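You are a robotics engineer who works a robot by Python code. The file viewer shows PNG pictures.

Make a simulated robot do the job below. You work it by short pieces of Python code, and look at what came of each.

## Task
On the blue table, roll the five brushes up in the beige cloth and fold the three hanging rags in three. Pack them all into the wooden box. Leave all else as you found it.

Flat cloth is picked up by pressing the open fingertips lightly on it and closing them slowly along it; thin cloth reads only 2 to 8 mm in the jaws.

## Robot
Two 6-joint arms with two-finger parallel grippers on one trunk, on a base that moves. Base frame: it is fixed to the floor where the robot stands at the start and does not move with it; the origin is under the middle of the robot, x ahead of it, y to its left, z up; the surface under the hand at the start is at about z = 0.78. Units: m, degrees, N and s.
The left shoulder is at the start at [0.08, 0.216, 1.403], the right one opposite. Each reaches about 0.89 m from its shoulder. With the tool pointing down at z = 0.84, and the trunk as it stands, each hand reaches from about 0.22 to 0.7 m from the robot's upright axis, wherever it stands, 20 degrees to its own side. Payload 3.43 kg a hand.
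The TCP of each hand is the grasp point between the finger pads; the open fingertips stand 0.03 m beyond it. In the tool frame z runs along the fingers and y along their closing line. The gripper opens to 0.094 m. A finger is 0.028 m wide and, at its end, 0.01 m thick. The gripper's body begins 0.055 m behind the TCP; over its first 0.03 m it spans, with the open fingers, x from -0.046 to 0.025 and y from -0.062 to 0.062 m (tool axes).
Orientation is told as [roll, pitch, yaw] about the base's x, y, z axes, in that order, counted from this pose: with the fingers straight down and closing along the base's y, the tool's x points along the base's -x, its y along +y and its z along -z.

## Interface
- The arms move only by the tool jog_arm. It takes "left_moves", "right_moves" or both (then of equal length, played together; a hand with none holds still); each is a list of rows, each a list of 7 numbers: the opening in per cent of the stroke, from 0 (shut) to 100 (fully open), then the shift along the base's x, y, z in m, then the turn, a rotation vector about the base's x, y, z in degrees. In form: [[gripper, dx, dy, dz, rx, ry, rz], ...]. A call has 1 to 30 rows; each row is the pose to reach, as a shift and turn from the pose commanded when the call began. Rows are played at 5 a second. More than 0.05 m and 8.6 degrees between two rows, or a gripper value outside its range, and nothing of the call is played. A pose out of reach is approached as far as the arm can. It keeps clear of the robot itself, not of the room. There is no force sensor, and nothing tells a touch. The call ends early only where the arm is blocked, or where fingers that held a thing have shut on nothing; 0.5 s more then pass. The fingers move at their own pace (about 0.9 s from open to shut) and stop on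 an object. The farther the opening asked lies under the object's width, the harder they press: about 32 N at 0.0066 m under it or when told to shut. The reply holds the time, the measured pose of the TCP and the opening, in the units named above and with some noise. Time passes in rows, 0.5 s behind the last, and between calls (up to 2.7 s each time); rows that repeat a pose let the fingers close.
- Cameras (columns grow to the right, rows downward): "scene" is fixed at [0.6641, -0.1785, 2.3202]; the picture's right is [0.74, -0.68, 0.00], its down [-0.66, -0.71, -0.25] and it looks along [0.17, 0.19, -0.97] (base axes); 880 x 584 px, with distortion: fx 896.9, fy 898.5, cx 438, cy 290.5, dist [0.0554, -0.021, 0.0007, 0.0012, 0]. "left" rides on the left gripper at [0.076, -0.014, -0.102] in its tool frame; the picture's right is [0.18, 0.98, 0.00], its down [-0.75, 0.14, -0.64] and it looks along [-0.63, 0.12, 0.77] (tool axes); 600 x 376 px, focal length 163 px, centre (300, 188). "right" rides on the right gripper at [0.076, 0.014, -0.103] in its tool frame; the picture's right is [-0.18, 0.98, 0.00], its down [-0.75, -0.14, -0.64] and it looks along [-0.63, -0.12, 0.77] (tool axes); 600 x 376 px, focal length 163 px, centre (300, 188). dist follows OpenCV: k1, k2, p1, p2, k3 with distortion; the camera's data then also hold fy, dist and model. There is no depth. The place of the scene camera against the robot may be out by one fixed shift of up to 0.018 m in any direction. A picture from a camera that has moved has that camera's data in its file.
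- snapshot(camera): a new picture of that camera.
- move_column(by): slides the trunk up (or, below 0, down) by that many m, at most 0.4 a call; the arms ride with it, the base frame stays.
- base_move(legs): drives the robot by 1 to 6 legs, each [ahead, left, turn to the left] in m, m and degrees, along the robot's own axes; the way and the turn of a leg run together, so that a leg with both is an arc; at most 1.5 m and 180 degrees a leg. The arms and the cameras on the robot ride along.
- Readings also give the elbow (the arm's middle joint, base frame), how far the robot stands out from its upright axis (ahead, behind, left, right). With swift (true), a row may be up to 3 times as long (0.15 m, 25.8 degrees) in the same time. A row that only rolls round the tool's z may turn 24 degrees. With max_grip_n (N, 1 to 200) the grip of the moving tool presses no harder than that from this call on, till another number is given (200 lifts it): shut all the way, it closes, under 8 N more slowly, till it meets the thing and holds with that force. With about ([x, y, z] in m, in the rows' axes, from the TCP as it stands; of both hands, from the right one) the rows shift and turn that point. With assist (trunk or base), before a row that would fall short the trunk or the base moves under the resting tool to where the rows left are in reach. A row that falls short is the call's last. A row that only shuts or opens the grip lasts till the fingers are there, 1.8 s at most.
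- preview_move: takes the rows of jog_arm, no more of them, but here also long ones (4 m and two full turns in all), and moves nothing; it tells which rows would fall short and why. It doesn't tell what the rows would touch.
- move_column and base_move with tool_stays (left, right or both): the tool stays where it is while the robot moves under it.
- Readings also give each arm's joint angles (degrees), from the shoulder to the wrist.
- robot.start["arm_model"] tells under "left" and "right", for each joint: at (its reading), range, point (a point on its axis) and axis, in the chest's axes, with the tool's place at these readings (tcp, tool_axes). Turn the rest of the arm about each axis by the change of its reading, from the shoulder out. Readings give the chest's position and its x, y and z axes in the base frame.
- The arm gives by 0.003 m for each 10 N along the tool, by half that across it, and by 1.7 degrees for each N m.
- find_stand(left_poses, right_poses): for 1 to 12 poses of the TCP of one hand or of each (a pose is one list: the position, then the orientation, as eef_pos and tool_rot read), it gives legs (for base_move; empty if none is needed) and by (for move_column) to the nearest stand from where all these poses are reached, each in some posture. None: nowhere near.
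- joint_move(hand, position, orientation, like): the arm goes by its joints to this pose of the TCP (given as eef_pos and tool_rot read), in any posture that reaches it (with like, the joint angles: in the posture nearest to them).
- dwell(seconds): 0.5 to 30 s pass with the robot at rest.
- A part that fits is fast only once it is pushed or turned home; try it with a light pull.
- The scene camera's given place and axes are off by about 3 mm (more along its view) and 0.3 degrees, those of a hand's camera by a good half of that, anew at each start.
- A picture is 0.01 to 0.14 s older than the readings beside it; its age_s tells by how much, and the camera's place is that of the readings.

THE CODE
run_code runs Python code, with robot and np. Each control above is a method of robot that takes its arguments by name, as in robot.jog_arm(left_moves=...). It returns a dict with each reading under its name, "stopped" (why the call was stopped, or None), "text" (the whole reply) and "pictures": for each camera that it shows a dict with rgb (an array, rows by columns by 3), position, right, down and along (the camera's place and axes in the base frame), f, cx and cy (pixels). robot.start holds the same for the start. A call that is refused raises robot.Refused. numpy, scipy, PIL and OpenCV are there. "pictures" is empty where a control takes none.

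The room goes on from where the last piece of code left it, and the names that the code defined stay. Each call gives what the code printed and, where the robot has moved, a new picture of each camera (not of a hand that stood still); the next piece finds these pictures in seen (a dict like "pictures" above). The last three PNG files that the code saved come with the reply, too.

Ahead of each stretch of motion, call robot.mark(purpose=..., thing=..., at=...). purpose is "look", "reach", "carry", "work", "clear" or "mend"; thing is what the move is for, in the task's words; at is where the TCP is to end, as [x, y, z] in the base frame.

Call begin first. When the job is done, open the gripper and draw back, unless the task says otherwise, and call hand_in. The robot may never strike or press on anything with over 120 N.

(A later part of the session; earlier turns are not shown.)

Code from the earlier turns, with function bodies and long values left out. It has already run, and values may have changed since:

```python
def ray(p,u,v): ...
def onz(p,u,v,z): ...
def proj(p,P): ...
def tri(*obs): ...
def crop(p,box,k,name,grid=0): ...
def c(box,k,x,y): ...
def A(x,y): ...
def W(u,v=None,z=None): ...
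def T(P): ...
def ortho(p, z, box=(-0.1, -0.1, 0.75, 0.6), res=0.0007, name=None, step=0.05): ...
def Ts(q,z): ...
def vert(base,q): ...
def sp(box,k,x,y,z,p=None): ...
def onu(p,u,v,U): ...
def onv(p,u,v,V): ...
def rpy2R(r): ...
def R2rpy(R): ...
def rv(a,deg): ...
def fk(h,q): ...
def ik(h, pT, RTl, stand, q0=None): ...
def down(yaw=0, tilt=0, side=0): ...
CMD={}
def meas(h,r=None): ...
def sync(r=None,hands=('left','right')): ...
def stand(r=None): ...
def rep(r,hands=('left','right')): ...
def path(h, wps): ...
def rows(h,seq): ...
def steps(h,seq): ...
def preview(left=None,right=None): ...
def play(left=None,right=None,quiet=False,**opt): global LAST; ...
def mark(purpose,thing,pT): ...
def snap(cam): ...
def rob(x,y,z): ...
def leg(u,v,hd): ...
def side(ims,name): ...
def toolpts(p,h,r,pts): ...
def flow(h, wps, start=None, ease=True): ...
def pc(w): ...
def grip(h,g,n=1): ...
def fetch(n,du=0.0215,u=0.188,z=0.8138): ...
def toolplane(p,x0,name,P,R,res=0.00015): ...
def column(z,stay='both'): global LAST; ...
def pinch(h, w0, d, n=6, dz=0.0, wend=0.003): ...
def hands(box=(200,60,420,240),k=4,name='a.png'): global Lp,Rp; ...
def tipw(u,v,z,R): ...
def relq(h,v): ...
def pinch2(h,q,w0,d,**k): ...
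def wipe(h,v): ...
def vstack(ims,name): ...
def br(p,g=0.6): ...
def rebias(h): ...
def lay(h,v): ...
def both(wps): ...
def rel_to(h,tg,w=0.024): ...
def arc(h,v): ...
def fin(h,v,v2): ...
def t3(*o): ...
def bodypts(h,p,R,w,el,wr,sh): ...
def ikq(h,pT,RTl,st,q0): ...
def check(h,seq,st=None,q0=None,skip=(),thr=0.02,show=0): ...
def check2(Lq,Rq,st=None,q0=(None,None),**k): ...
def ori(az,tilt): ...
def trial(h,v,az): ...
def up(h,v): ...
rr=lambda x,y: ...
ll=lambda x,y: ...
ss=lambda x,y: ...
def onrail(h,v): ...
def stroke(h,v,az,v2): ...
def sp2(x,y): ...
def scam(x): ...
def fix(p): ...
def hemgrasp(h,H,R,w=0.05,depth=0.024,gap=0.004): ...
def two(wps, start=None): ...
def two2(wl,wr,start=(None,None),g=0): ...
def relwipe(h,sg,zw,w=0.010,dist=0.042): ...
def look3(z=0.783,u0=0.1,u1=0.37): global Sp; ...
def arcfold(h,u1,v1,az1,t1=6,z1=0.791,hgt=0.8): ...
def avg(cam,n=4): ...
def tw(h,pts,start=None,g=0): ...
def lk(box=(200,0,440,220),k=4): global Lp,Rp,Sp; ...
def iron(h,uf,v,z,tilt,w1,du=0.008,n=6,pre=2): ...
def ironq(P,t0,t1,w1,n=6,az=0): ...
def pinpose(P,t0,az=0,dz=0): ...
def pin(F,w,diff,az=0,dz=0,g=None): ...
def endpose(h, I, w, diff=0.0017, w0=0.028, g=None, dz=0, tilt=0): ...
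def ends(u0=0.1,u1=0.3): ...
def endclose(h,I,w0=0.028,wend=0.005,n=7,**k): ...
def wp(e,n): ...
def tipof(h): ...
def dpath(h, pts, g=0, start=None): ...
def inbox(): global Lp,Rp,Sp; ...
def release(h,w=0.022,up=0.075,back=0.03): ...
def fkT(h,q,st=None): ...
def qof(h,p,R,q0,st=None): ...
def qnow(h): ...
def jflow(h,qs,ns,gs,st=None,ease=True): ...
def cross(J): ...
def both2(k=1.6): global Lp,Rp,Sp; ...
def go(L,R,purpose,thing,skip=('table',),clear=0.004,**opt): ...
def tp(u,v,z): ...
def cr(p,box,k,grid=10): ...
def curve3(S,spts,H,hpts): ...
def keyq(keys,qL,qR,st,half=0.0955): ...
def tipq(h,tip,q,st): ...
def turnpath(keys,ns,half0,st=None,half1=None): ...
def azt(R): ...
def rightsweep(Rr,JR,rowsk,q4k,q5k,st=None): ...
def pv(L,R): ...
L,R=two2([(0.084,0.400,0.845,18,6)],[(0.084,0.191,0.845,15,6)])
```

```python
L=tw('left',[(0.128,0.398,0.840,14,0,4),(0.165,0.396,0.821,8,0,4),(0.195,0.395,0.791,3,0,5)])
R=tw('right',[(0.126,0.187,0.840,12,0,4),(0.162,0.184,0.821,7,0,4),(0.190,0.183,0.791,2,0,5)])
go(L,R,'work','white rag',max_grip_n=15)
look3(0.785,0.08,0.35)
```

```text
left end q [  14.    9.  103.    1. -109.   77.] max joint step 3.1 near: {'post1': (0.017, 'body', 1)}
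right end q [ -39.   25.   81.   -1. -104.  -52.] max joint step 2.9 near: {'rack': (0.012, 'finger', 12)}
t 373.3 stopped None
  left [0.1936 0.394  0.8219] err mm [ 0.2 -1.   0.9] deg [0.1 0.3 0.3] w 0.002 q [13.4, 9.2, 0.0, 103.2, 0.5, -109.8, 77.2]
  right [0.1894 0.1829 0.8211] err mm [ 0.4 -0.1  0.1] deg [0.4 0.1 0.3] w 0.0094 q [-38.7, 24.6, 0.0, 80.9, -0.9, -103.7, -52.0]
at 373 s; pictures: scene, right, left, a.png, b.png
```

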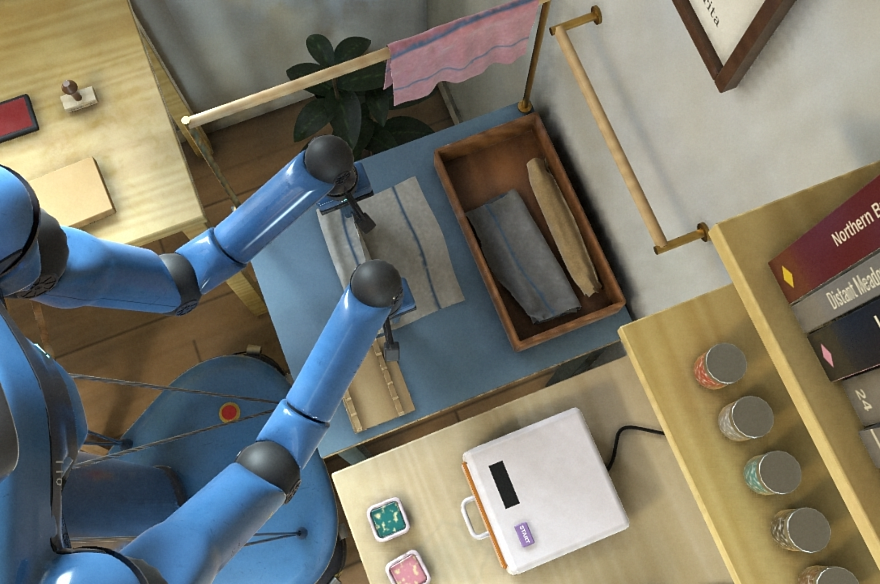

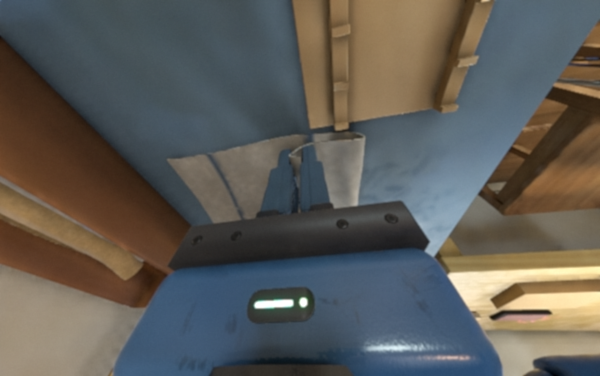

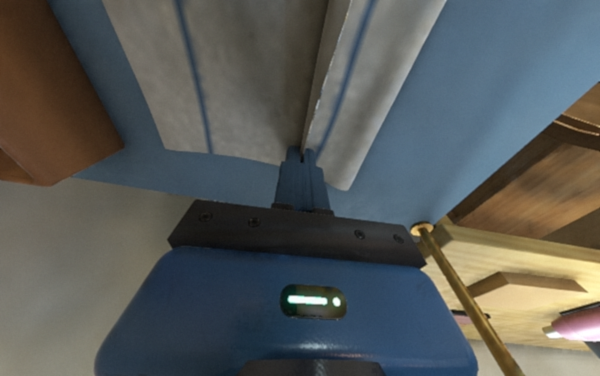

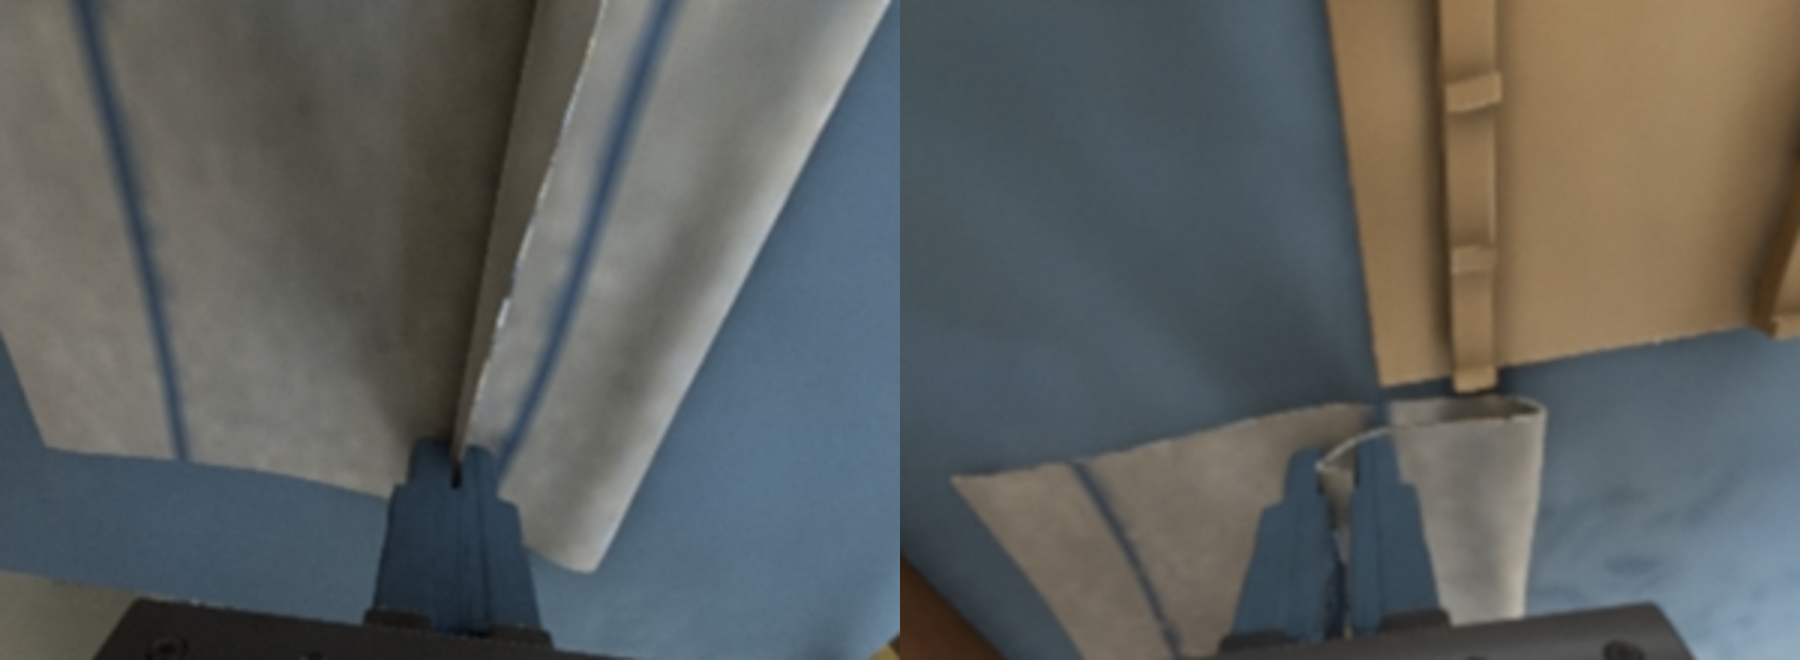

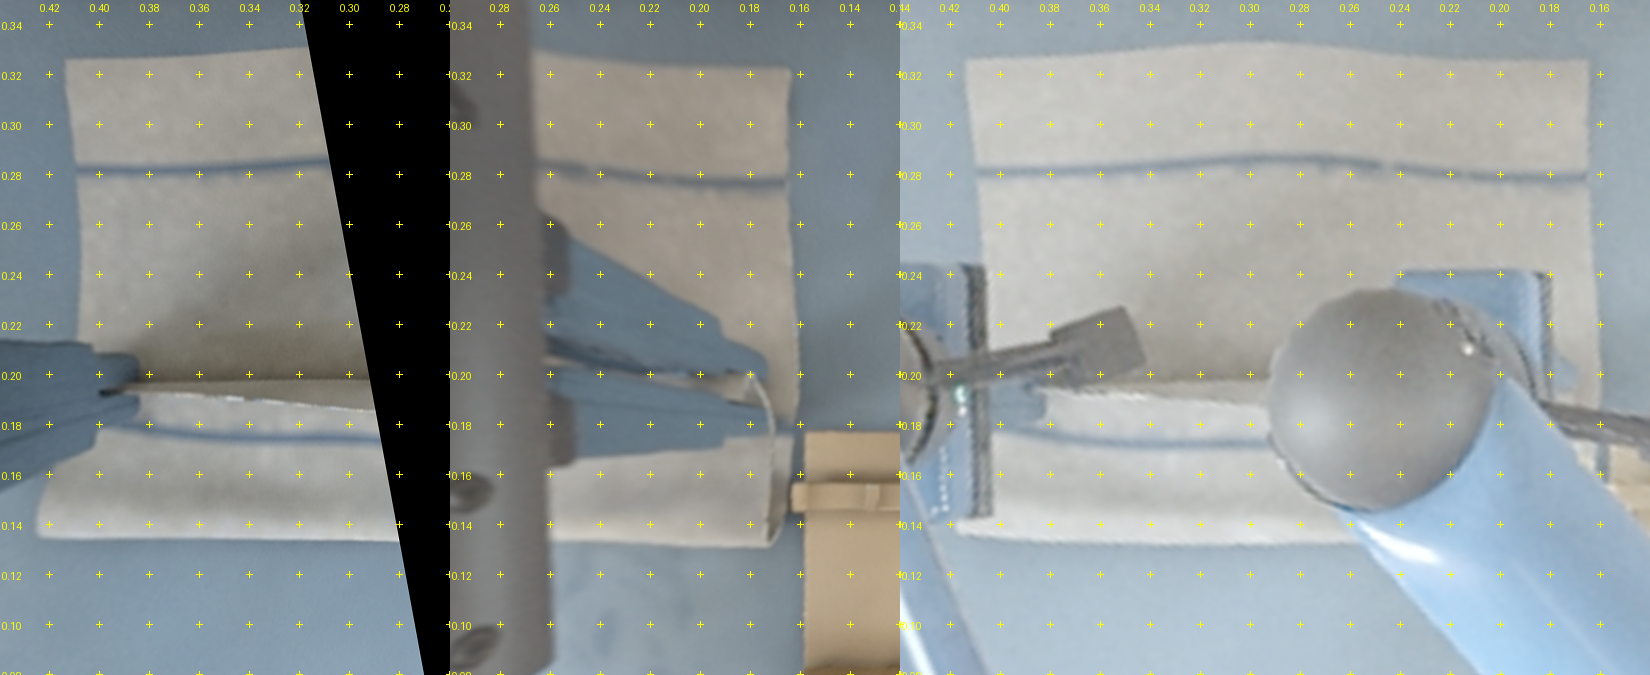

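```python
def openfwd(h,w0,w1=0.040,n=5,up=0.004,fw=0.003):
    p,R=CMD[h]; q=[]
    for i in range(1,n+2):
        w=w0+(w1-w0)*min(1,i/n); f=min(1,max(0,(i-0.8)/n)); wl=w0+(w1-w0)*f
        q.append((p+[(wl-w0)/2+fw*f,0,up*f],R,pc(w)))
    return q
L=openfwd('left',0.002); R=openfwd('right',0.0094)
go(L,R,'clear','white rag',max_grip_n=200)
look3(0.785,0.08,0.35)
```

```text
left end q [  13.   12.   99.    1. -109.   77.] max joint step 0.8 near: {}
right end q [ -38.   27.   77.   -1. -103.  -53.] max joint step 0.7 near: {'rack': (0.012, 'finger', 5)}
t 379.8 stopped None
  left [0.2151 0.3948 0.8255] err mm [-0.3 -0.2  0.5] deg [0.1 0.4 0.3] w 0.0402 q [12.9, 12.6, 0.0, 99.3, 0.4, -109.4, 77.8]
  right [0.2074 0.1824 0.825 ] err mm [ 0.1 -0.6  0. ] deg [0.4 0.2 0.3] w 0.0406 q [-37.4, 27.1, 0.0, 77.5, -0.8, -102.9, -53.3]
at 380 s; pictures: scene, right, left, a.png, b.png
```

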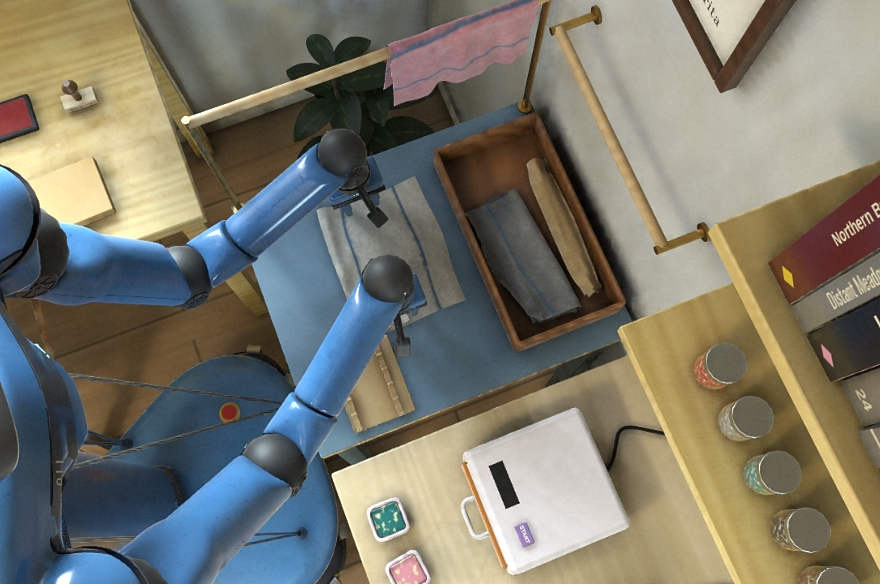

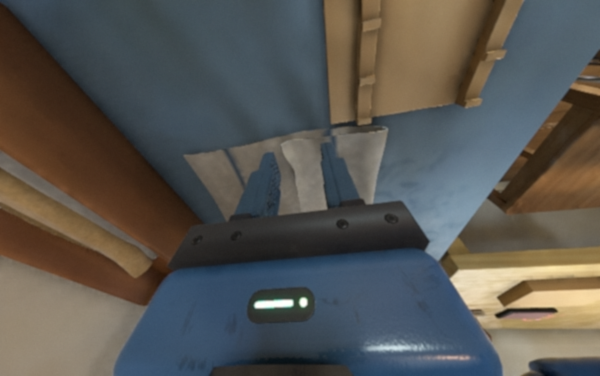

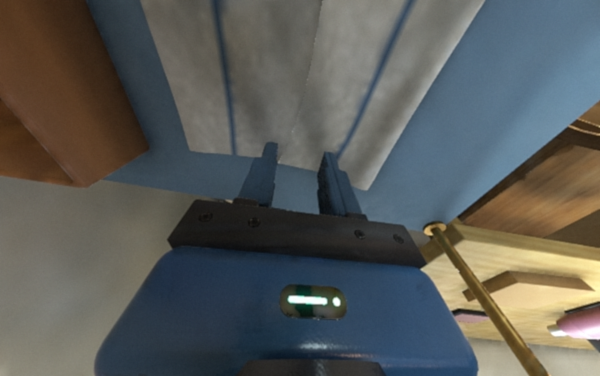

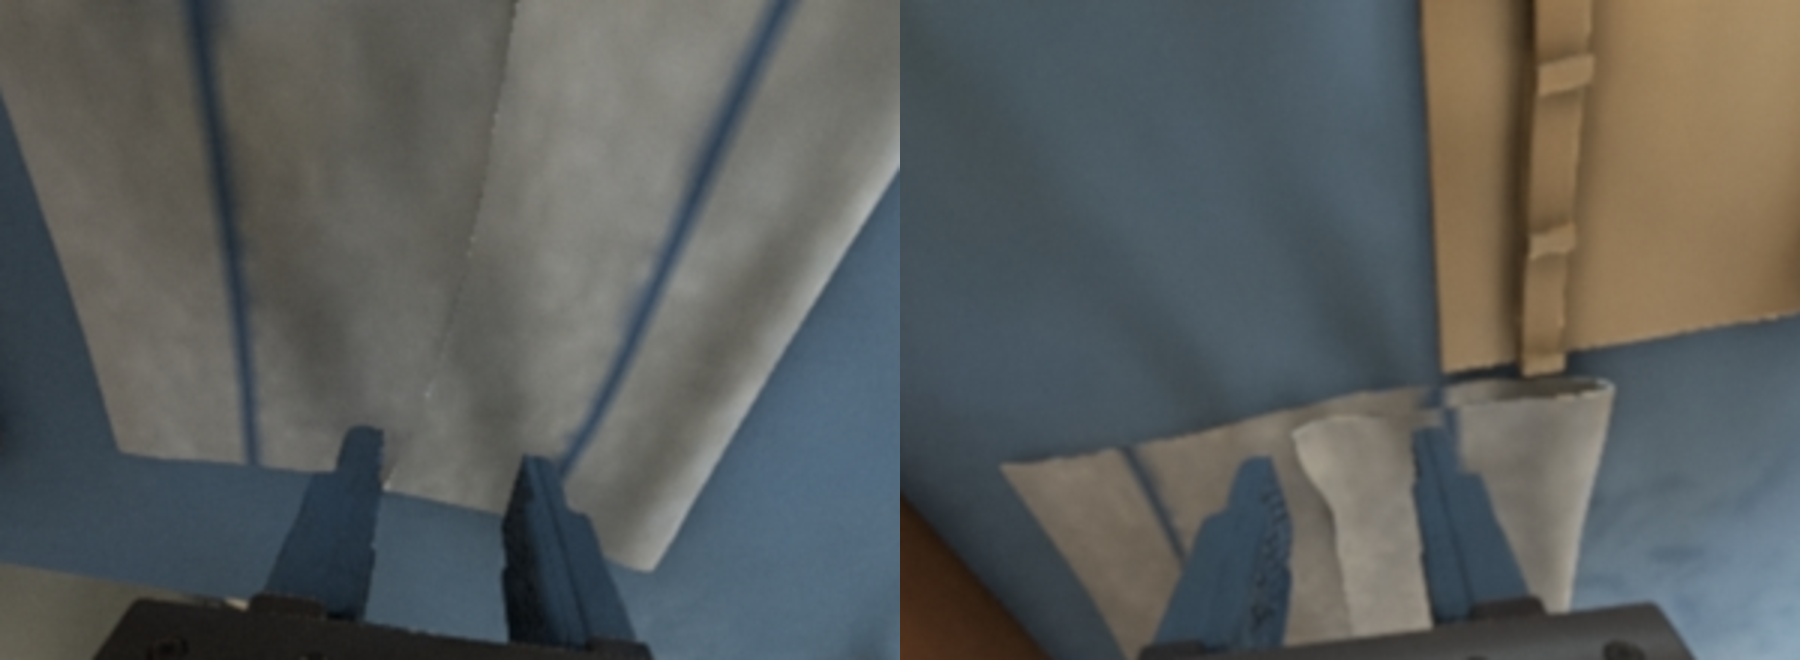

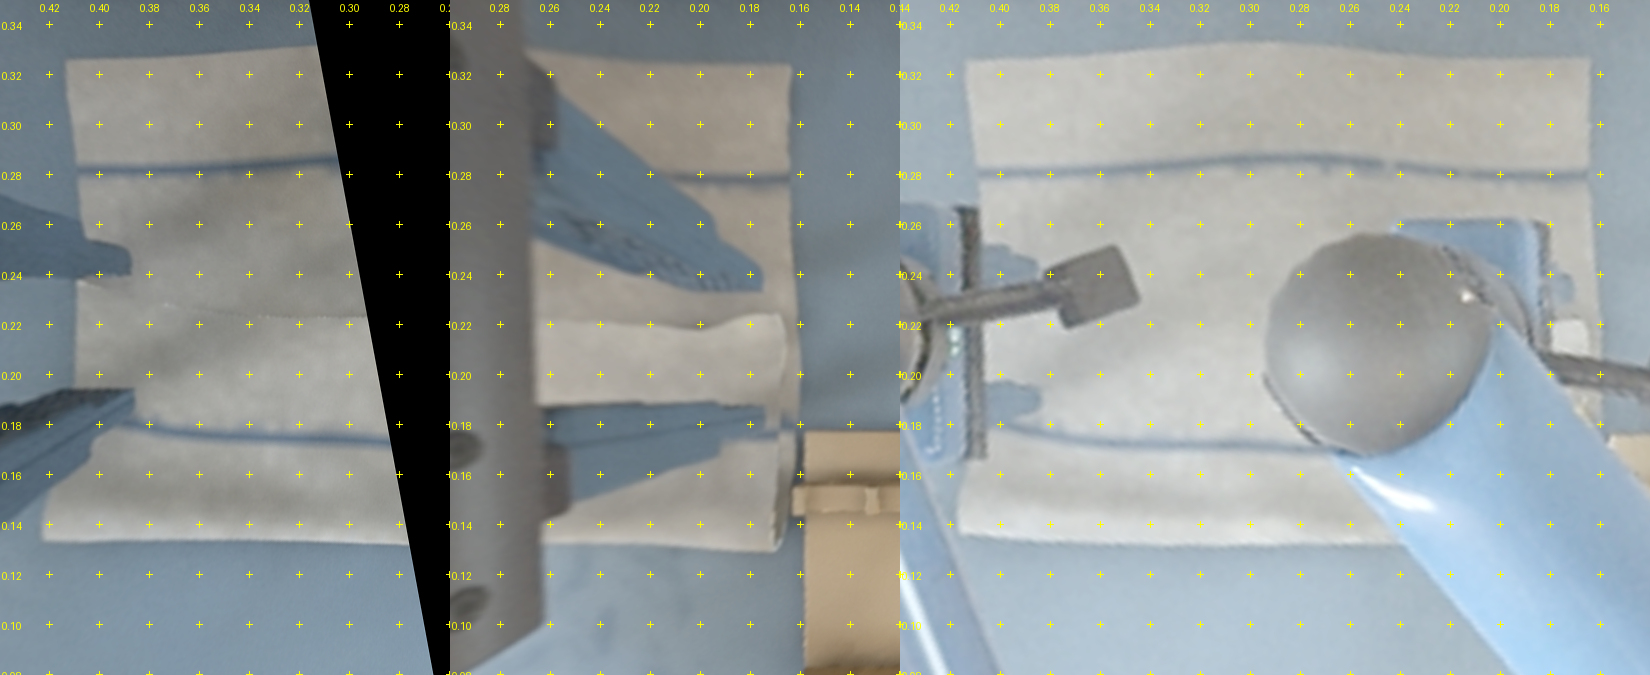

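```python
def toHem(h,u,v,az=0,hover=0.004):
    p,R=CMD[h]
    return flow(h,[(p+[0.006,0,0.013],ori(az,3),pc(0.038),2),([ (p[0]+u)/2+0.005,v,0.842],ori(az,2),pc(0.028),3),([u-0.003,v,0.828],ori(az,0.4),pc(0.026),3),([u,v,0.8096+hover],ori(az,0.2),pc(0.026),3)])
L=toHem('left',0.316,0.394); R=toHem('right',0.314,0.183)
go(L,R,'reach','white rag',max_grip_n=200)
look3(0.782,0.10,0.37)
```

```text
left end q [  10.   30.   71.    0. -101.   80.] max joint step 5.8 near: {'pink': (0.013, 'fore', 11)}
right end q [-31.  48.  38.  -0. -86. -59.] max joint step 8.5 near: {'rack': (0.013, 'finger', 1)}
t 382.4 stopped None
  left [0.3154 0.3934 0.8143] err mm [-0.6 -0.6  0.7] deg [0.2 0.  0.2] w 0.025 q [10.1, 29.7, 0.0, 71.3, -0.1, -100.8, 80.3]
  right [0.3135 0.1827 0.8137] err mm [-0.5 -0.3  0.1] deg [0.1 0.2 0.4] w 0.0254 q [-31.1, 48.2, 0.0, 37.8, 0.1, -86.0, -59.6]
at 382 s; pictures: scene, right, left, a.png, b.png
```

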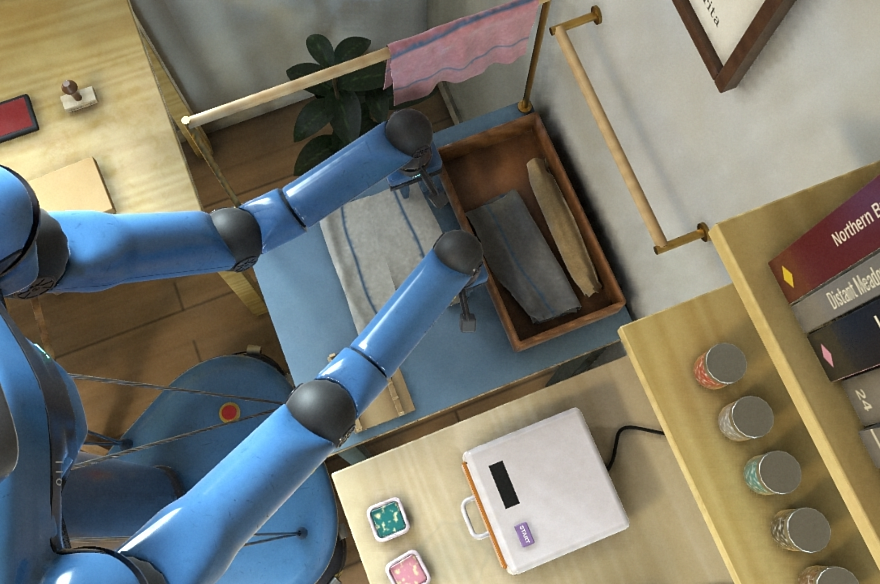

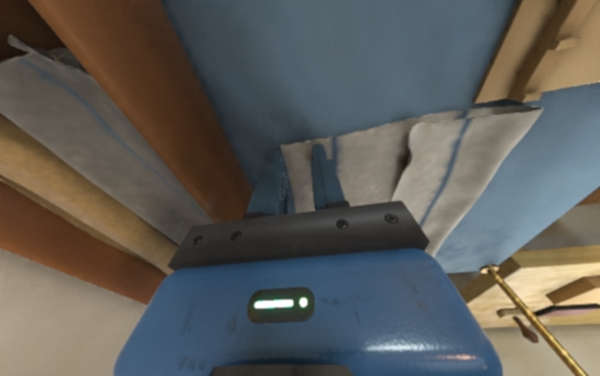

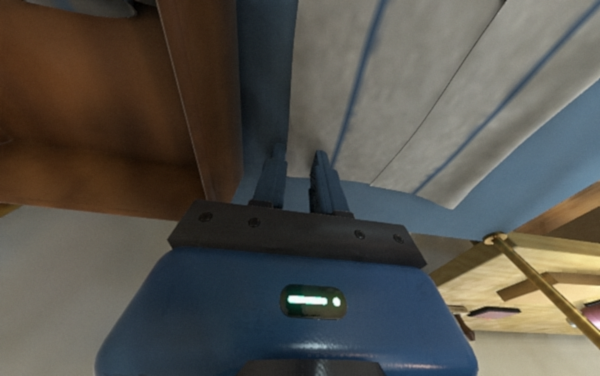

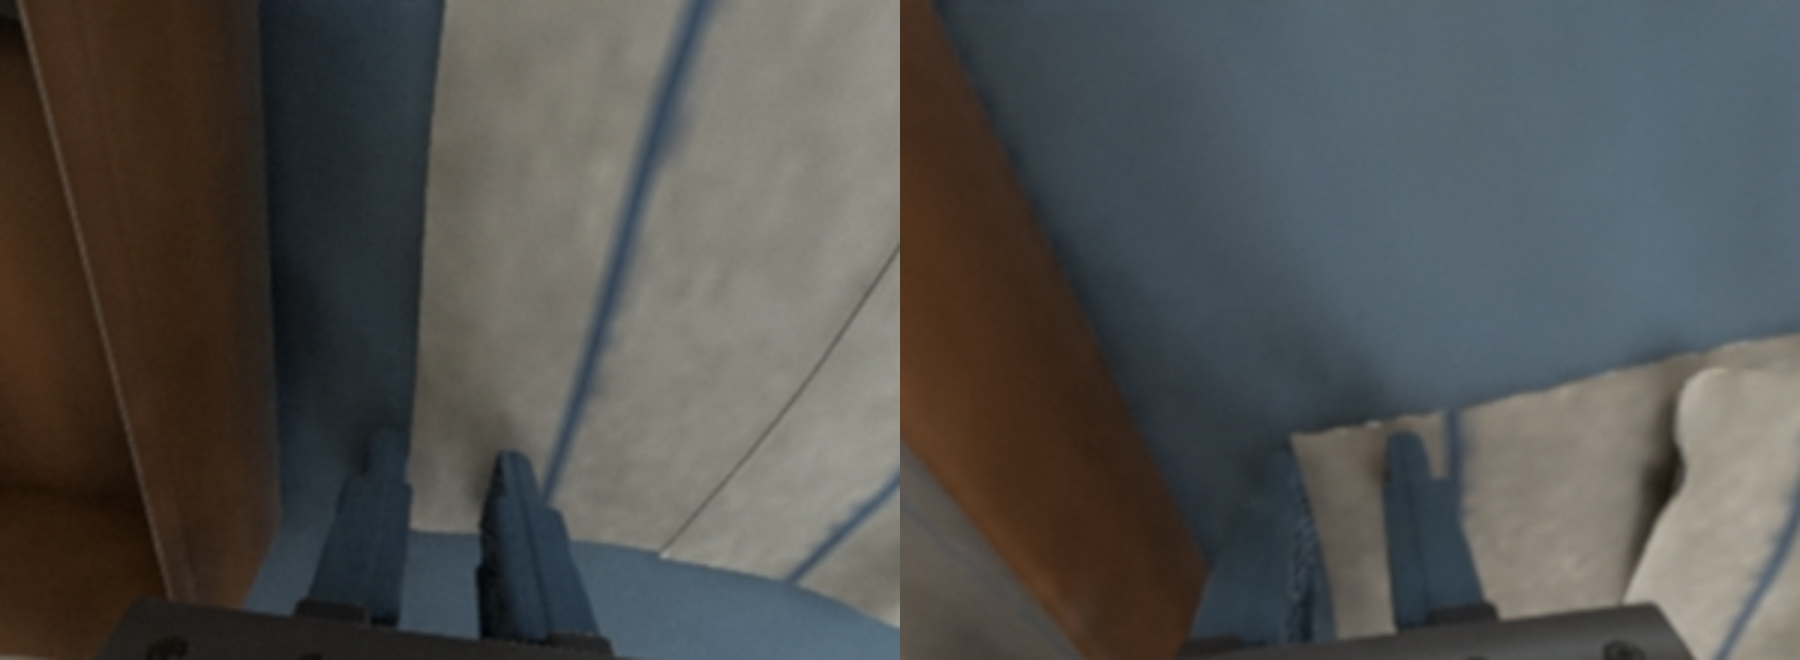

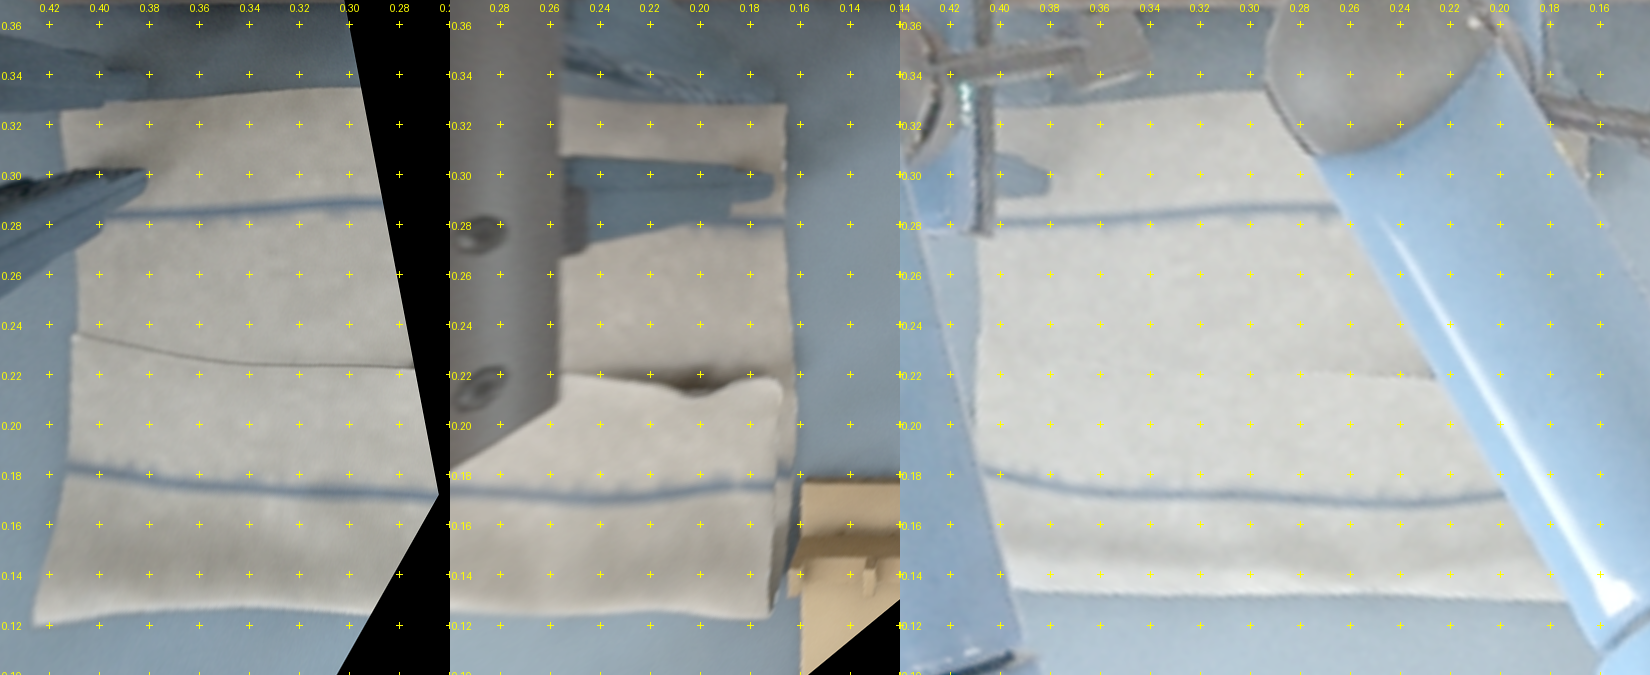

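```python
Q={}
for h,u,v in (('left',0.319,0.3945),('right',0.317,0.184)):
    q=flow(h,[([u,v,0.8115],ori(0,0.2),pc(0.026),1),([u,v,0.8096],ori(0,0.2),pc(0.026),2)])
    Q[h]=pinch2(h,q,0.026,(-1,0,0),wend=0.004)
go(Q['left'],Q['right'],'reach','white rag',max_grip_n=15)
lk((200,60,440,220),4)
```

```text
left end q [  10.   28.   73.    0. -101.   80.] max joint step 1.7 near: {'pink': (0.012, 'fore', 1)}
right end q [-32.  46.  41.  -0. -87. -59.] max joint step 3.3 near: {}
t 386.4 stopped None
  left [0.3071 0.3936 0.8115] err mm [-0.9 -0.9  1.9] deg [0.2 0.  0.3] w 0.002 q [10.3, 28.3, 0.0, 73.1, -0.2, -101.2, 80.1]
  right [0.3064 0.184  0.8117] err mm [ 0.4 -0.   2.1] deg [ 0.2 -0.3  0.2] w 0.0027 q [-31.5, 46.0, 0.0, 41.7, -0.1, -87.2, -58.9]
at 386 s; pictures: scene, right, left, a.png
```

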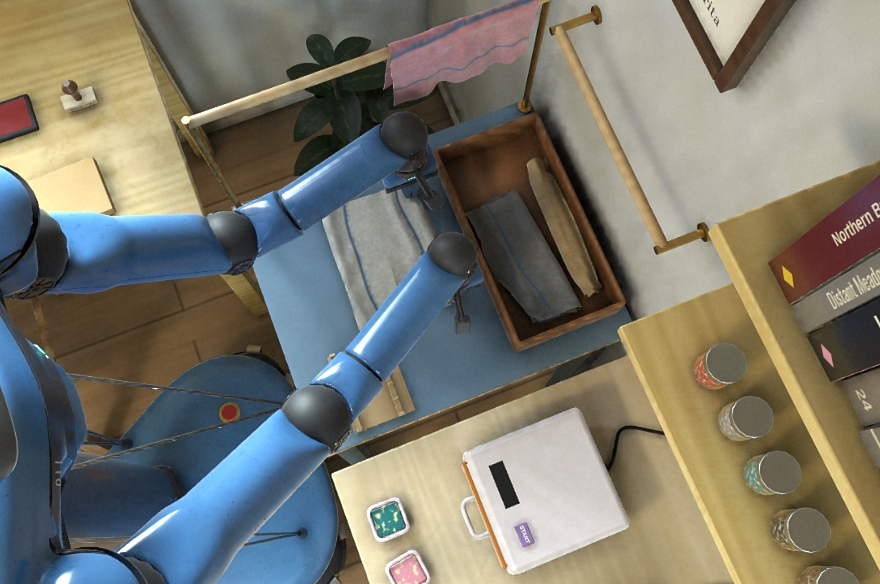

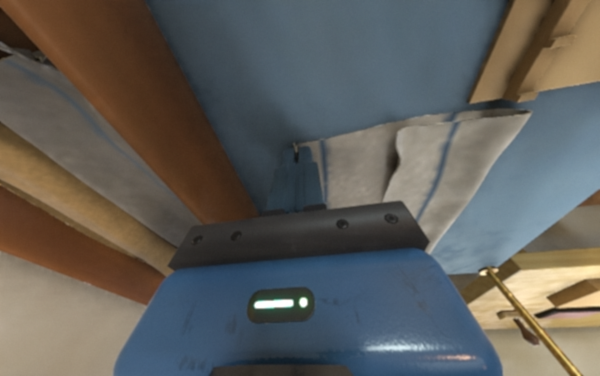

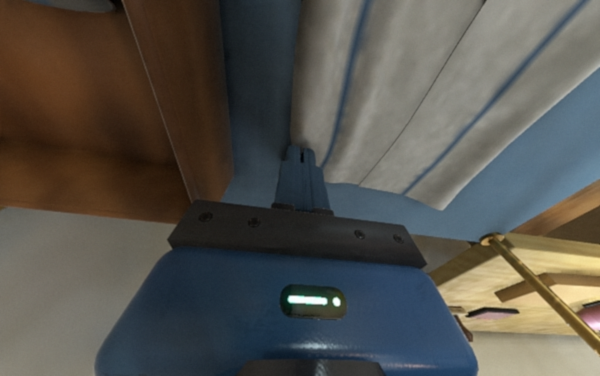

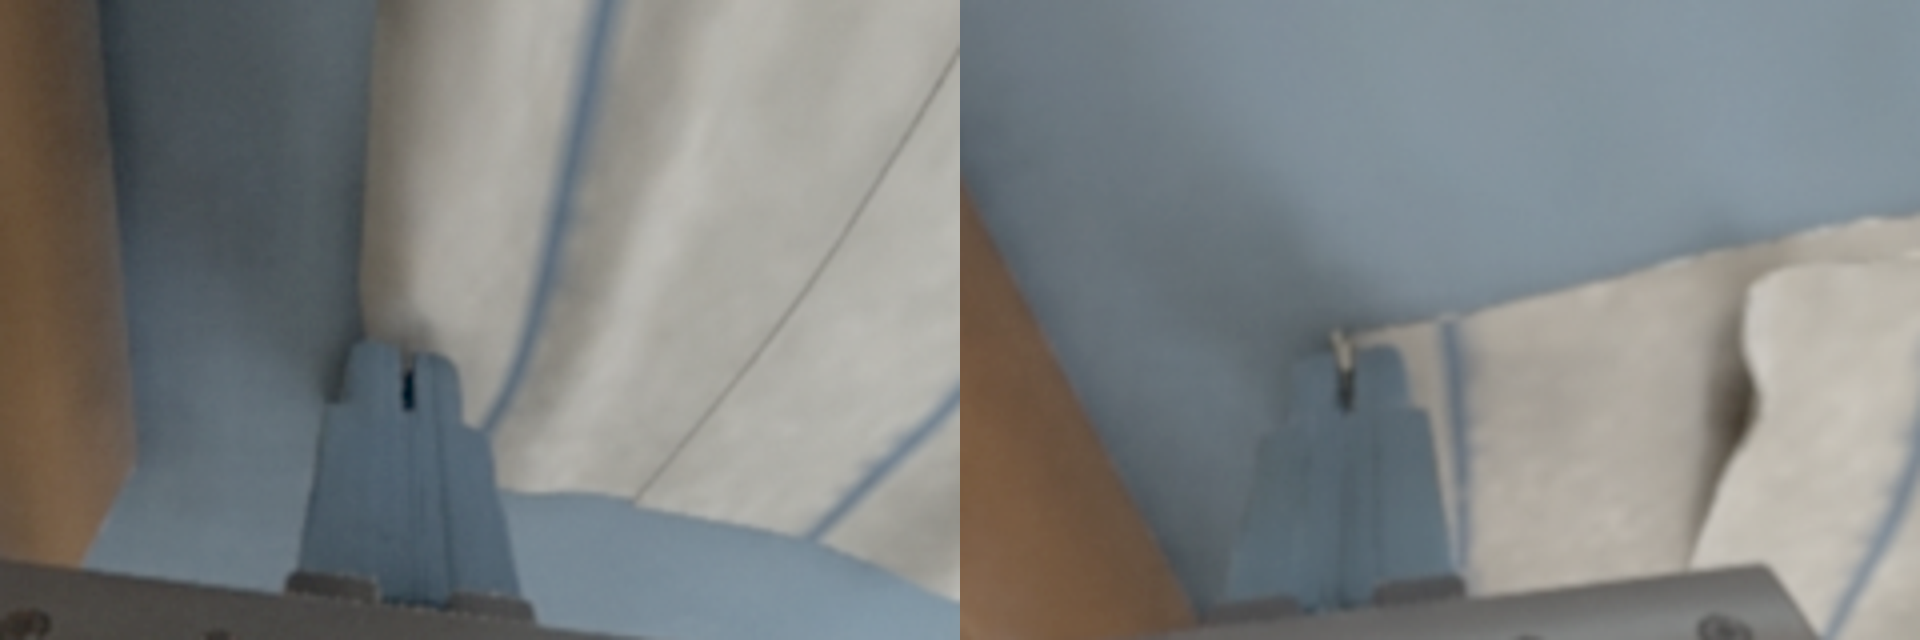

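```python
def arc2(h,uf,r,v0,v1,keys):
    pts=[]
    for a,t,n in keys:
        pts.append((uf+r*np.cos(np.radians(a)),v0+(v1-v0)*a/165,0.783+r*np.sin(np.radians(a)),t,0,n))
    return tw(h,pts)
keys2=[(25,4,3),(60,14,3),(95,25,3),(128,34,3),(150,39,3)]
L=arc2('left',0.234,0.076,0.3945,0.396,keys2); R=arc2('right',0.231,0.076,0.184,0.185,keys2)
go(L,R,'work','white rag',max_grip_n=15)
look3(0.786,0.08,0.33)
```

```text
left end q [ 23. -16. 125.  15. -73.  68.] max joint step 7.3 near: {'pink': (0.007, 'body', 5)}
right end q [-54.   6. 103. -31. -84. -40.] max joint step 8.5 near: {}
t 389.9 stopped None
  left [0.1491 0.3952 0.845 ] err mm [-0.2 -0.7  0.7] deg [-0.   0.2  0.3] w 0.002 q [22.4, -16.1, 0.0, 125.7, 14.1, -73.4, 68.5]
  right [0.1461 0.1846 0.844 ] err mm [-0.2 -0.3 -0.3] deg [-0.1 -0.   0.4] w 0.0027 q [-54.4, 6.0, 0.0, 103.0, -30.7, -84.4, -40.0]
at 390 s; pictures: scene, right, left, a.png, b.png
```

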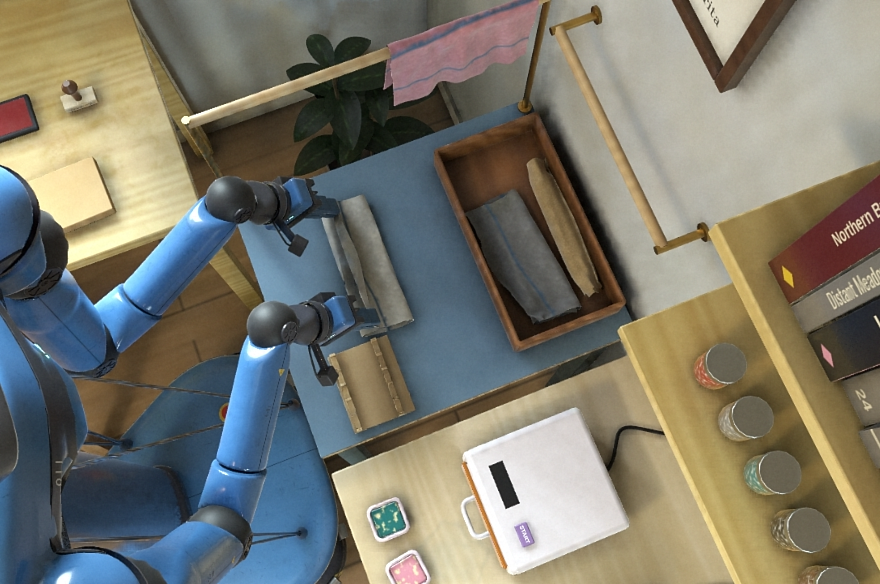

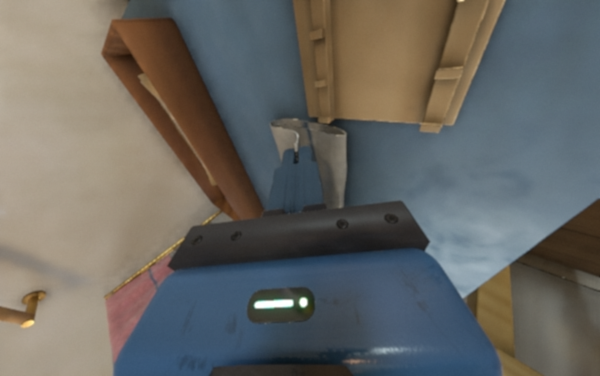

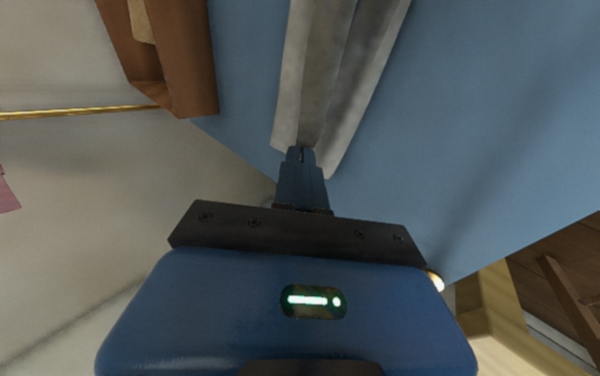

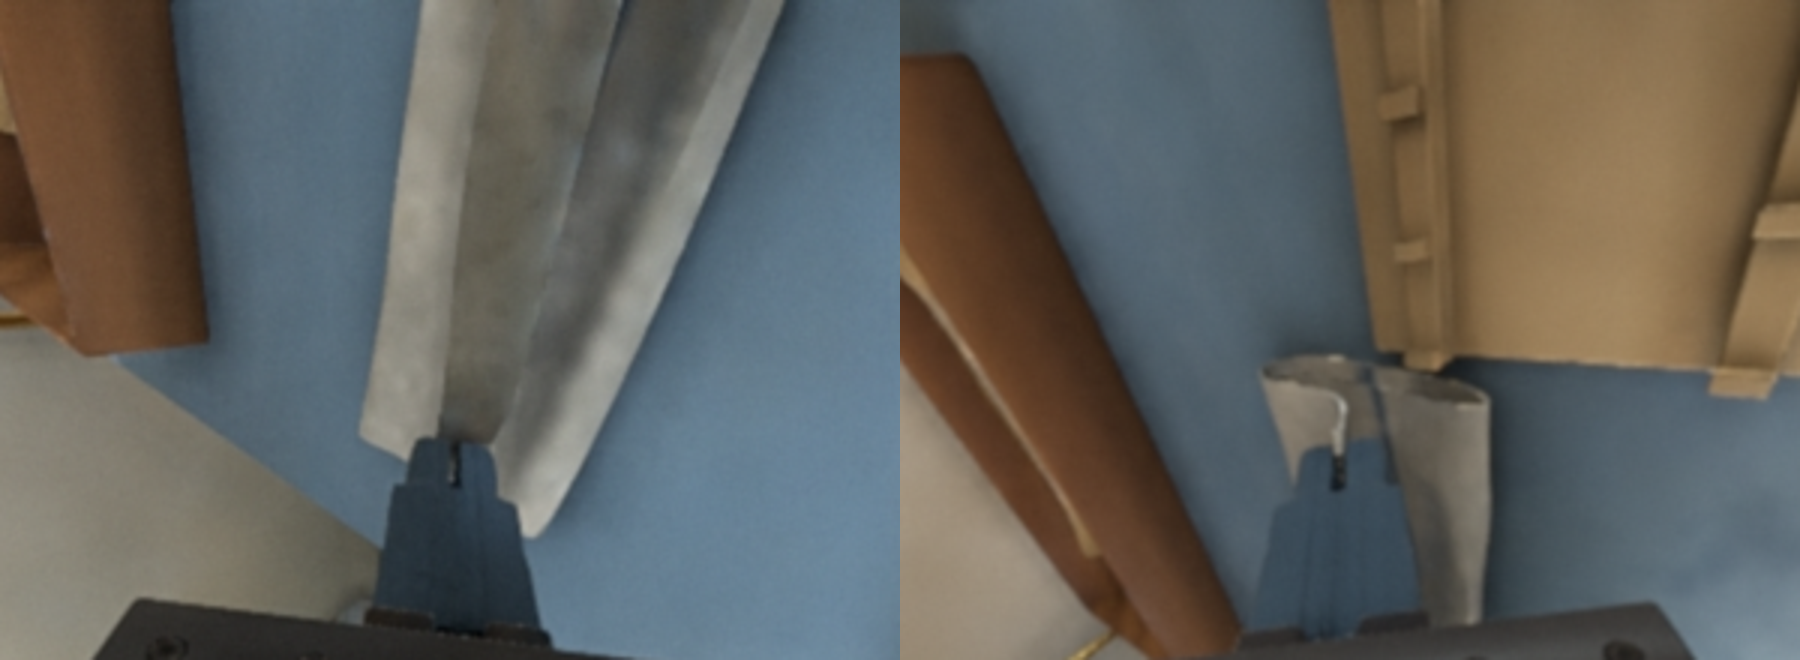

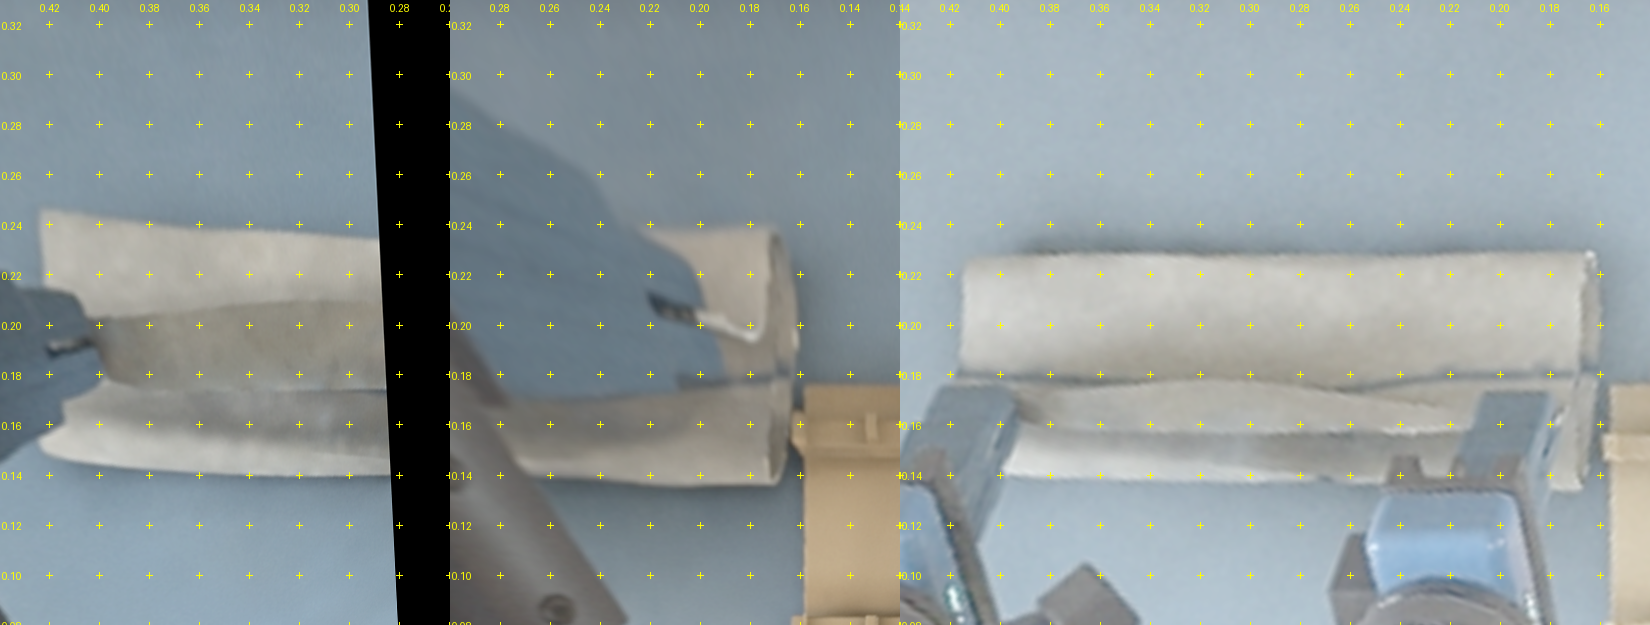

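```python
L=tw('left',[(0.161,0.396,0.808,43,0,2),(0.158,0.396,0.800,45,0,2)])
R=tw('right',[(0.159,0.185,0.808,42,0,2),(0.156,0.185,0.800,43,0,2)])
print(pv(L,R))
go(L,R,'work','white rag',max_grip_n=15)
look3(0.786,0.08,0.33)
```

```text
every row is in reach
left end q [ 26. -21. 123.  20. -61.  61.] max joint step 4.7 near: {}
right end q [-57.   3. 100. -36. -79. -34.] max joint step 2.3 near: {'rack': (0.014, 'finger', 4)}
t 390.9 stopped None
  left [0.1369 0.3958 0.8245] err mm [ 0.1 -0.2  3.3] deg [-0.   0.9  0.2] w 0.002 q [25.2, -21.0, 0.0, 123.3, 19.3, -62.4, 62.5]
  right [0.1359 0.1848 0.8228] err mm [ 0.3 -0.2  0.9] deg [0.1 0.2 0.4] w 0.0027 q [-56.9, 3.3, 0.0, 100.8, -35.1, -79.1, -34.7]
at 391 s; pictures: scene, right, left, a.png, b.png
```

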